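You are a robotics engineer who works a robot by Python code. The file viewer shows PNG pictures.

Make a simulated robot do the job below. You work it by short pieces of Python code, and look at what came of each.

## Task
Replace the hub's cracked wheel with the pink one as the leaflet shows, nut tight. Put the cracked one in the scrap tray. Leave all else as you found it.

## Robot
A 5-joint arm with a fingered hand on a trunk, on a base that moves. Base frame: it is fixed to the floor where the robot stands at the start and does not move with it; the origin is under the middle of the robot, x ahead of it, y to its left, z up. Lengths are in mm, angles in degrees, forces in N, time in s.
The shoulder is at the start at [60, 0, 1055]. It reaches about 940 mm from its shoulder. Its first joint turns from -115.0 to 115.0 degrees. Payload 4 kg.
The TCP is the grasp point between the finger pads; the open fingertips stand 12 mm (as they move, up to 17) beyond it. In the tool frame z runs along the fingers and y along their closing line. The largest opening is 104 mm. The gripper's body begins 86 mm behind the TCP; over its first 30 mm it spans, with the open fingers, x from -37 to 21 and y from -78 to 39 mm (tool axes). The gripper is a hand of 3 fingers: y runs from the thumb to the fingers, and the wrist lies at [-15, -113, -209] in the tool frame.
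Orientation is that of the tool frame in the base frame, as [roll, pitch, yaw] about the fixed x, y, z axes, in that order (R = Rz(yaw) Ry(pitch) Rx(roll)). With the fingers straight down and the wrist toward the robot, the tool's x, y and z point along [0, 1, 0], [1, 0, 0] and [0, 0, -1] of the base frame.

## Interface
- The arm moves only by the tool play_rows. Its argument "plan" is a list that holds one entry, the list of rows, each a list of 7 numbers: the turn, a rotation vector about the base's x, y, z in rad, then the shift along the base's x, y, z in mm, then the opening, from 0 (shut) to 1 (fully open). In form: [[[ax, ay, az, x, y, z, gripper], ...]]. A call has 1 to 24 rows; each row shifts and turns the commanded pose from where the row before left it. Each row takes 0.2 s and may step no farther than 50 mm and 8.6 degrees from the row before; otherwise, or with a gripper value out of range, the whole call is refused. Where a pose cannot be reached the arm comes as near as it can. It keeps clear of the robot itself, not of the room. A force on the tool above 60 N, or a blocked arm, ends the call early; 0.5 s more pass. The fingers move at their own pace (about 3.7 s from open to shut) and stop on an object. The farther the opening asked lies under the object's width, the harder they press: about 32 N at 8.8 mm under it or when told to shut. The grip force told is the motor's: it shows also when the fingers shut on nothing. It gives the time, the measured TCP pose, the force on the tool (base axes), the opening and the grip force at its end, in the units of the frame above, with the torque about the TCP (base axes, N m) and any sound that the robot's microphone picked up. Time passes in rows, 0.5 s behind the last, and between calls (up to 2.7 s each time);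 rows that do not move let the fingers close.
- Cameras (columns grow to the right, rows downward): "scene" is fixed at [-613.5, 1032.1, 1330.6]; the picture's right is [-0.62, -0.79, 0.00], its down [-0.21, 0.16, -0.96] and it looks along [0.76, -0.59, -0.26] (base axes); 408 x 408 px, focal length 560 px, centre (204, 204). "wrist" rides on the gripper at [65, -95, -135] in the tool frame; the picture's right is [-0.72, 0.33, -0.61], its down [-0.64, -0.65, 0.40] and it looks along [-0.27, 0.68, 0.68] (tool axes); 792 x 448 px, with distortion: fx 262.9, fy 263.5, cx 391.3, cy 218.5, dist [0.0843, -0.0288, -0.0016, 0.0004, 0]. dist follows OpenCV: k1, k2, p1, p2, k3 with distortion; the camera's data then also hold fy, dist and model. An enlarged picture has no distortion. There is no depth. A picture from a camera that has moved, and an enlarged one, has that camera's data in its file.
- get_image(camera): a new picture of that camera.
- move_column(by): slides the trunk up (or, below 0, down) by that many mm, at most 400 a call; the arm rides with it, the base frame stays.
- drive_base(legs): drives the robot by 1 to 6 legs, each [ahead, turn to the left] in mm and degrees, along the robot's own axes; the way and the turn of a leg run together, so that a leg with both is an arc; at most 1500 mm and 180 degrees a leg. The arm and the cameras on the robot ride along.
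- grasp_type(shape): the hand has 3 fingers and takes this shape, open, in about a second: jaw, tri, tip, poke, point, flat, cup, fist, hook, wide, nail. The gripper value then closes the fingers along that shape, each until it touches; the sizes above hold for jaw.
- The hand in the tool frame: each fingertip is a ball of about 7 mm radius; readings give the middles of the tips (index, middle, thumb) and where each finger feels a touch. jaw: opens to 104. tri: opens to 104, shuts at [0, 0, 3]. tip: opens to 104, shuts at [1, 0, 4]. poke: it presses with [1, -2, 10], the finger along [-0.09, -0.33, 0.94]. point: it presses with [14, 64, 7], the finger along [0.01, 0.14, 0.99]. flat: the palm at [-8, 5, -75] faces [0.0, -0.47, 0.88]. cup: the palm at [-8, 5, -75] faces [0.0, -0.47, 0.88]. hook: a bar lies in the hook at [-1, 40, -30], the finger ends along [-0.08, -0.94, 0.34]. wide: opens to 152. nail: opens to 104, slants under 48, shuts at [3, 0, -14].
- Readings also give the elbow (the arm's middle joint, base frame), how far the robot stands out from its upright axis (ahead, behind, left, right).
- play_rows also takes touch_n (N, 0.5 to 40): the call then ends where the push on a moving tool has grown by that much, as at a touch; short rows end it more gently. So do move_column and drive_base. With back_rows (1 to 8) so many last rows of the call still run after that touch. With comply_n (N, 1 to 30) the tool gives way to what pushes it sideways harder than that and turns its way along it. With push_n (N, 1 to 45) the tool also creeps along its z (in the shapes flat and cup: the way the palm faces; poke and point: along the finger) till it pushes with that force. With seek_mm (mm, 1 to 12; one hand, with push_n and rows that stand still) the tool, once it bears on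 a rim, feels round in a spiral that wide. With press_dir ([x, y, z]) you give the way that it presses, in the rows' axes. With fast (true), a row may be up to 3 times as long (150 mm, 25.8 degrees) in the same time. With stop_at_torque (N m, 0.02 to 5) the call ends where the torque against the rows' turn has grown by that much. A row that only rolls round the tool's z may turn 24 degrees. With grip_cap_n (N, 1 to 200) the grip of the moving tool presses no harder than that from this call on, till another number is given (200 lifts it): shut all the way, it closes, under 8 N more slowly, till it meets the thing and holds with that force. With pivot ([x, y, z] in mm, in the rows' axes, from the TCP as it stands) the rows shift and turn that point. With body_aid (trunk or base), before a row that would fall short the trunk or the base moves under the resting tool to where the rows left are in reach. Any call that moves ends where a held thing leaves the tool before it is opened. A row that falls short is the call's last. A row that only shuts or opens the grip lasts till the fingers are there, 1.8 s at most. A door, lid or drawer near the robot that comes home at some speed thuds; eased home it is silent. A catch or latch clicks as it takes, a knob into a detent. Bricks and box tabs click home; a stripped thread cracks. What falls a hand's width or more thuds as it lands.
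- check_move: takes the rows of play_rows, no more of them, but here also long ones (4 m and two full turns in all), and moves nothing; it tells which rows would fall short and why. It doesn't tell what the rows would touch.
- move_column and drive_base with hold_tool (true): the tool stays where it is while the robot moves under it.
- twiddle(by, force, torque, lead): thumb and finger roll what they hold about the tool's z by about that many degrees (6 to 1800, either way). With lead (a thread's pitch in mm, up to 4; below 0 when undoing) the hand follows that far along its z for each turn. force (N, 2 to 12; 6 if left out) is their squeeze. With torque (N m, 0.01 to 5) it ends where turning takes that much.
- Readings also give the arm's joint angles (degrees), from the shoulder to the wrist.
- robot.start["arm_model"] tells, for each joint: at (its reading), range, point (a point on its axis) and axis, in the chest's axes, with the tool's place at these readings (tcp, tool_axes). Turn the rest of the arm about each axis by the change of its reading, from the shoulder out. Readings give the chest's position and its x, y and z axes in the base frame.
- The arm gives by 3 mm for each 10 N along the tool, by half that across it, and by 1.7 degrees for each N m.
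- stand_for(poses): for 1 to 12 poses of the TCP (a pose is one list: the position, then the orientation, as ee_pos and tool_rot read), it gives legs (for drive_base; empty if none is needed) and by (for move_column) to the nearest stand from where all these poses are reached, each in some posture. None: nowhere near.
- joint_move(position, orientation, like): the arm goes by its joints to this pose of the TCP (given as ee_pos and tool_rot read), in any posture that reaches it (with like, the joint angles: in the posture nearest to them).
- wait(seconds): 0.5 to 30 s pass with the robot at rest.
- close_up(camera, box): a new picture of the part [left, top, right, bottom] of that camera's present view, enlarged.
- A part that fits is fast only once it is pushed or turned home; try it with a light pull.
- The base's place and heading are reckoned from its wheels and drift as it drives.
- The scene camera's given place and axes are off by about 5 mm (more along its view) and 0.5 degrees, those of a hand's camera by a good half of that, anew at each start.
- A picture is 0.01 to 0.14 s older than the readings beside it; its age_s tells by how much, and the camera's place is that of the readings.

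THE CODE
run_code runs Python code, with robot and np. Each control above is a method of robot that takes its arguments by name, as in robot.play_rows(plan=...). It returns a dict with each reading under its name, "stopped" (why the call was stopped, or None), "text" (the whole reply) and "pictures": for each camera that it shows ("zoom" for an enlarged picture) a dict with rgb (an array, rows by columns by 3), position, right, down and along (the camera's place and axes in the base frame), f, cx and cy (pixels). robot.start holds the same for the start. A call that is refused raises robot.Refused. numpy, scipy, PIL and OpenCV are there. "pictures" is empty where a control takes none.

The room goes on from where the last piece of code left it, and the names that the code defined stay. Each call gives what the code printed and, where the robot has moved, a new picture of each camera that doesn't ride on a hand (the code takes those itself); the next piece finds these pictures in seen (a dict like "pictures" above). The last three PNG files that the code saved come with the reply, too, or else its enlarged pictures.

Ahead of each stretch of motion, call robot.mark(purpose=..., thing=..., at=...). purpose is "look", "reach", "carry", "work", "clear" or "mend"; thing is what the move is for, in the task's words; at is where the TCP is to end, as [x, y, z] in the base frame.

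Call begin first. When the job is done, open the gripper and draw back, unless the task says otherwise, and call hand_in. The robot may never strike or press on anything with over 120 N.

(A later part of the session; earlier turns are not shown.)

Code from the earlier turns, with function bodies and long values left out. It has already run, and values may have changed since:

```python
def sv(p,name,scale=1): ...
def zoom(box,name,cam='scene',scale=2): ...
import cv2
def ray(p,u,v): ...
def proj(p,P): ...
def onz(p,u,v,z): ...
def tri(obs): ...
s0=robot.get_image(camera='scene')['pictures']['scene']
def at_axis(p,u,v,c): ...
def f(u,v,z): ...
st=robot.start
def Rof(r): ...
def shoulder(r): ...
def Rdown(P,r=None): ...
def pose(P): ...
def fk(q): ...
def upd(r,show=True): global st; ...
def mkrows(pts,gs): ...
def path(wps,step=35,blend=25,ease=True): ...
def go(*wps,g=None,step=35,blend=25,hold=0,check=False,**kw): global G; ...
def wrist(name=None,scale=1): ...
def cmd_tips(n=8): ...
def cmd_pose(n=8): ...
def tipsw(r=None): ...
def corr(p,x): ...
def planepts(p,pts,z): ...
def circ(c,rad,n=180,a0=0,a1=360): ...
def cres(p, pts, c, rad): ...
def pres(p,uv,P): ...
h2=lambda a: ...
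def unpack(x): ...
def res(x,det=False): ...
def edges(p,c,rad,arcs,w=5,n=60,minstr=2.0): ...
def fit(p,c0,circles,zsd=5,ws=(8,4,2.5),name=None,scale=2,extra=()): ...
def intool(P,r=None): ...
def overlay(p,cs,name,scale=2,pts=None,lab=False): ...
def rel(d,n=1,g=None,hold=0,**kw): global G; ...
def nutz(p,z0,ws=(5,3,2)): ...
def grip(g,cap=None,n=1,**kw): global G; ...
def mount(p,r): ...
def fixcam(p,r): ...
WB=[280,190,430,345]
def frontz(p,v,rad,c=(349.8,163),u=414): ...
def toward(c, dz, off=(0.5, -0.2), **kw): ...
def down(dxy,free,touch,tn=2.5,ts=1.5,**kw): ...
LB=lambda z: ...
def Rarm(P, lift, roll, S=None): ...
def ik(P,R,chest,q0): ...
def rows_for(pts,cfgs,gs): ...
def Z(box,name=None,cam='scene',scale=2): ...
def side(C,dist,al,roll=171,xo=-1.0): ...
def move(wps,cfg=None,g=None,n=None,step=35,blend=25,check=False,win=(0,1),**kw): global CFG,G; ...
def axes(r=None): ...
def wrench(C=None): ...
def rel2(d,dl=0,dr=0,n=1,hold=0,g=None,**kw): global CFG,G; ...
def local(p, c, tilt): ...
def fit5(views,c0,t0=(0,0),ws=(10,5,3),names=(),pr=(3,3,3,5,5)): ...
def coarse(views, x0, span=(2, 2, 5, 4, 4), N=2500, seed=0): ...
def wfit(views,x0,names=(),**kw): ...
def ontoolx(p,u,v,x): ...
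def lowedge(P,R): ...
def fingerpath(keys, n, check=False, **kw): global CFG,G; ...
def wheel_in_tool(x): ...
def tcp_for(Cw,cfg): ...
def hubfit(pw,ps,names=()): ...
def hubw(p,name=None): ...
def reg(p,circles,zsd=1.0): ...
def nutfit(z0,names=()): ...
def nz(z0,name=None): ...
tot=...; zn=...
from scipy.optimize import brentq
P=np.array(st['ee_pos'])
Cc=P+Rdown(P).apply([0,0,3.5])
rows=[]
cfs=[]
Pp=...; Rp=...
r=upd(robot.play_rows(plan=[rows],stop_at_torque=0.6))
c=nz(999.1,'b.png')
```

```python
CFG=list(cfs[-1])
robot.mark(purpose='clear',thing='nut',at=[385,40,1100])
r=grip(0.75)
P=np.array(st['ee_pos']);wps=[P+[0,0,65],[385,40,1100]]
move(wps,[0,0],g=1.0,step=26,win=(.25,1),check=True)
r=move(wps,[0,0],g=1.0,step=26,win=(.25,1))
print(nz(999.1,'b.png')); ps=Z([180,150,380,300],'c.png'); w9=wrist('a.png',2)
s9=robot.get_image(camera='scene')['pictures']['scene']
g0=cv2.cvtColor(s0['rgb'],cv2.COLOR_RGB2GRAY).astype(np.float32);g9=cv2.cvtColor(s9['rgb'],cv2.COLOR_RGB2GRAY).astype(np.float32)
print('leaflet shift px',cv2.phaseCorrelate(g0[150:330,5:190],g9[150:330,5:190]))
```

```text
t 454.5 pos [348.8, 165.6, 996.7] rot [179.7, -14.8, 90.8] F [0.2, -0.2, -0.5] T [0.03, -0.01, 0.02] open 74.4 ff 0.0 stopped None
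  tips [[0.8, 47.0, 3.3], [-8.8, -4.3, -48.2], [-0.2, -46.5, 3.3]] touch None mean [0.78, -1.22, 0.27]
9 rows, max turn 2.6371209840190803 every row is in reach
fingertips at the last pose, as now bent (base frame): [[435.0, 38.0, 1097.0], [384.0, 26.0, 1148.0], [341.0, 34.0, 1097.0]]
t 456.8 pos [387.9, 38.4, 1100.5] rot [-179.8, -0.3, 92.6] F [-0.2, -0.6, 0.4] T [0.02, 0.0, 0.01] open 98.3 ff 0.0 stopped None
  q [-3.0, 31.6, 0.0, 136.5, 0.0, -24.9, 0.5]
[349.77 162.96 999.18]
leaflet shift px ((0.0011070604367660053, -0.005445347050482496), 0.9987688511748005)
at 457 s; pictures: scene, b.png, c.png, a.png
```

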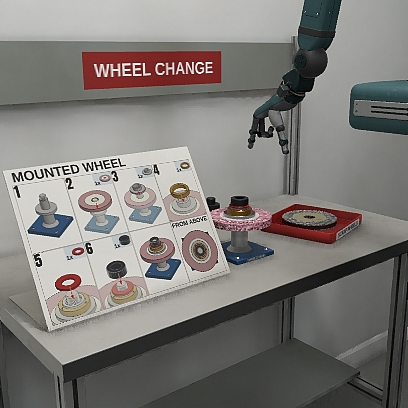

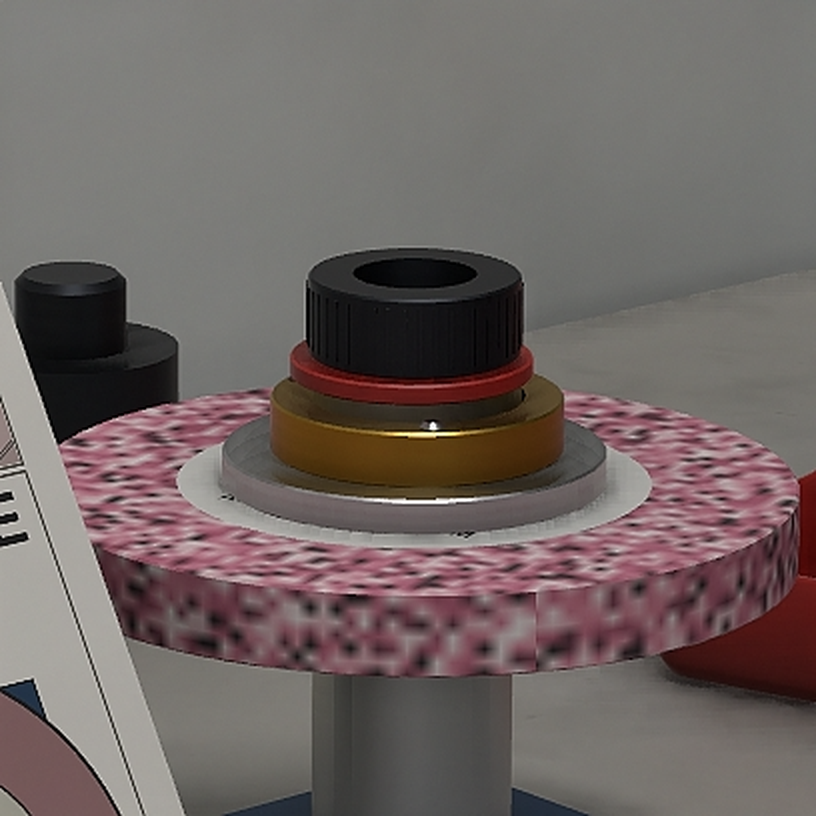

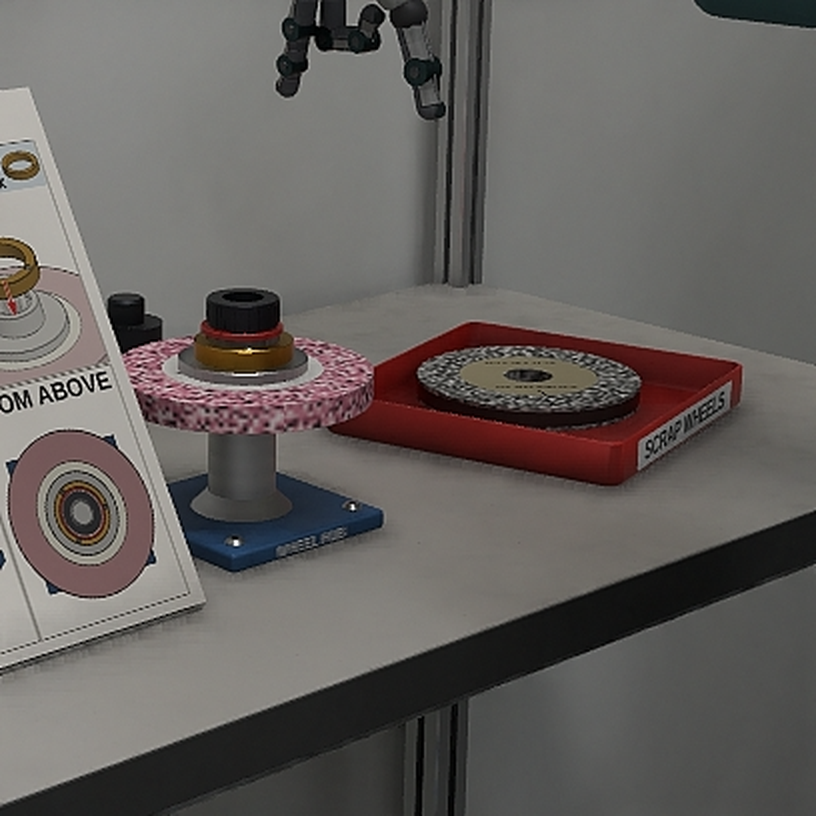

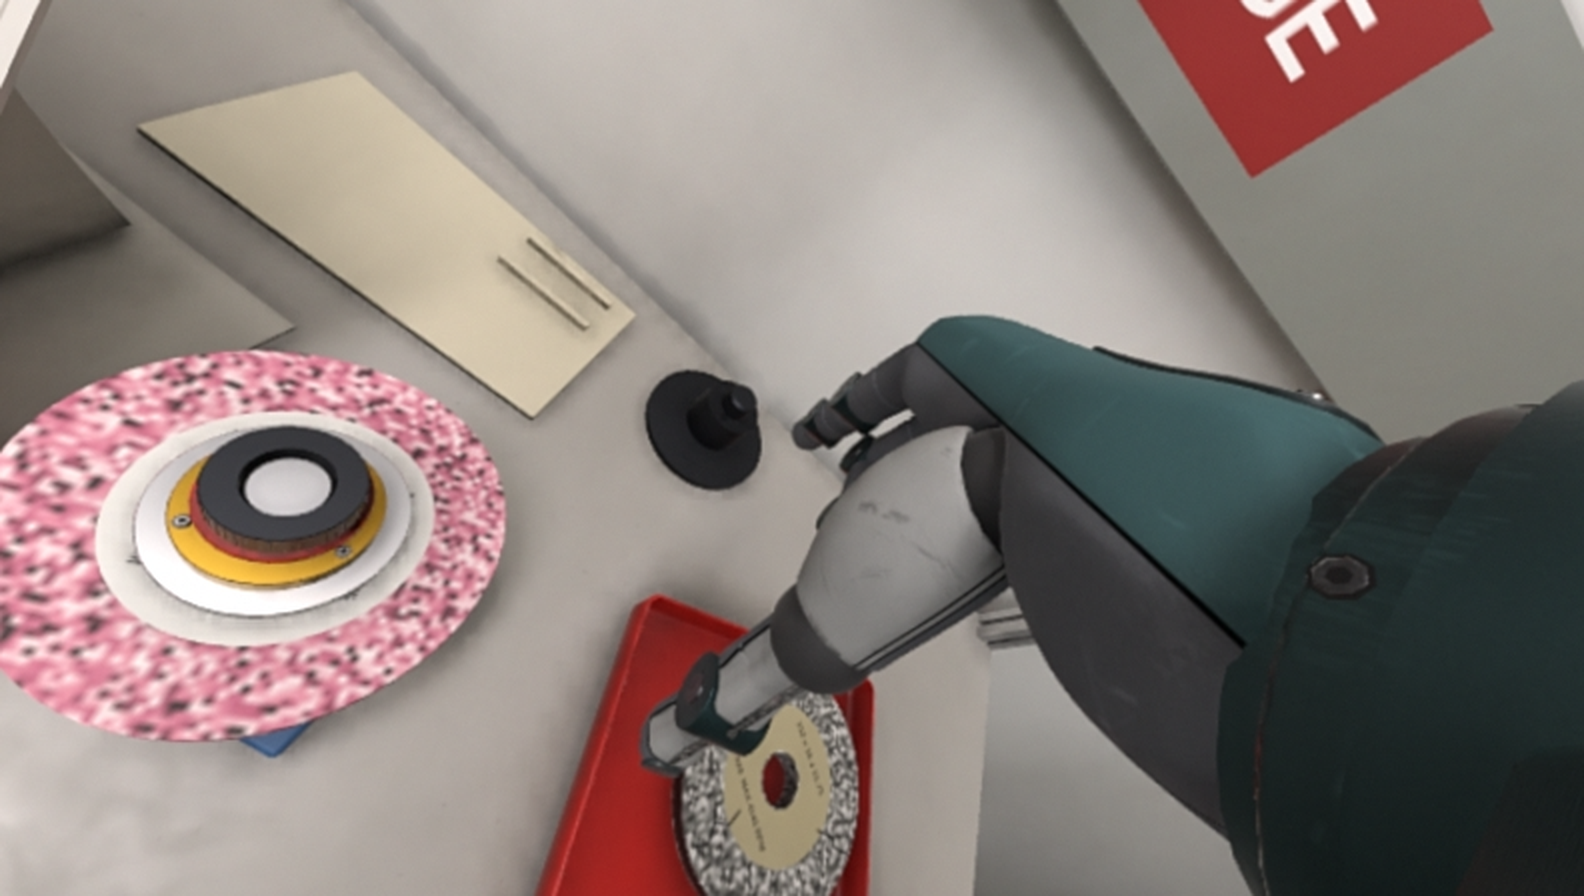

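Request:
hand_in()

```text
Handed in.
```

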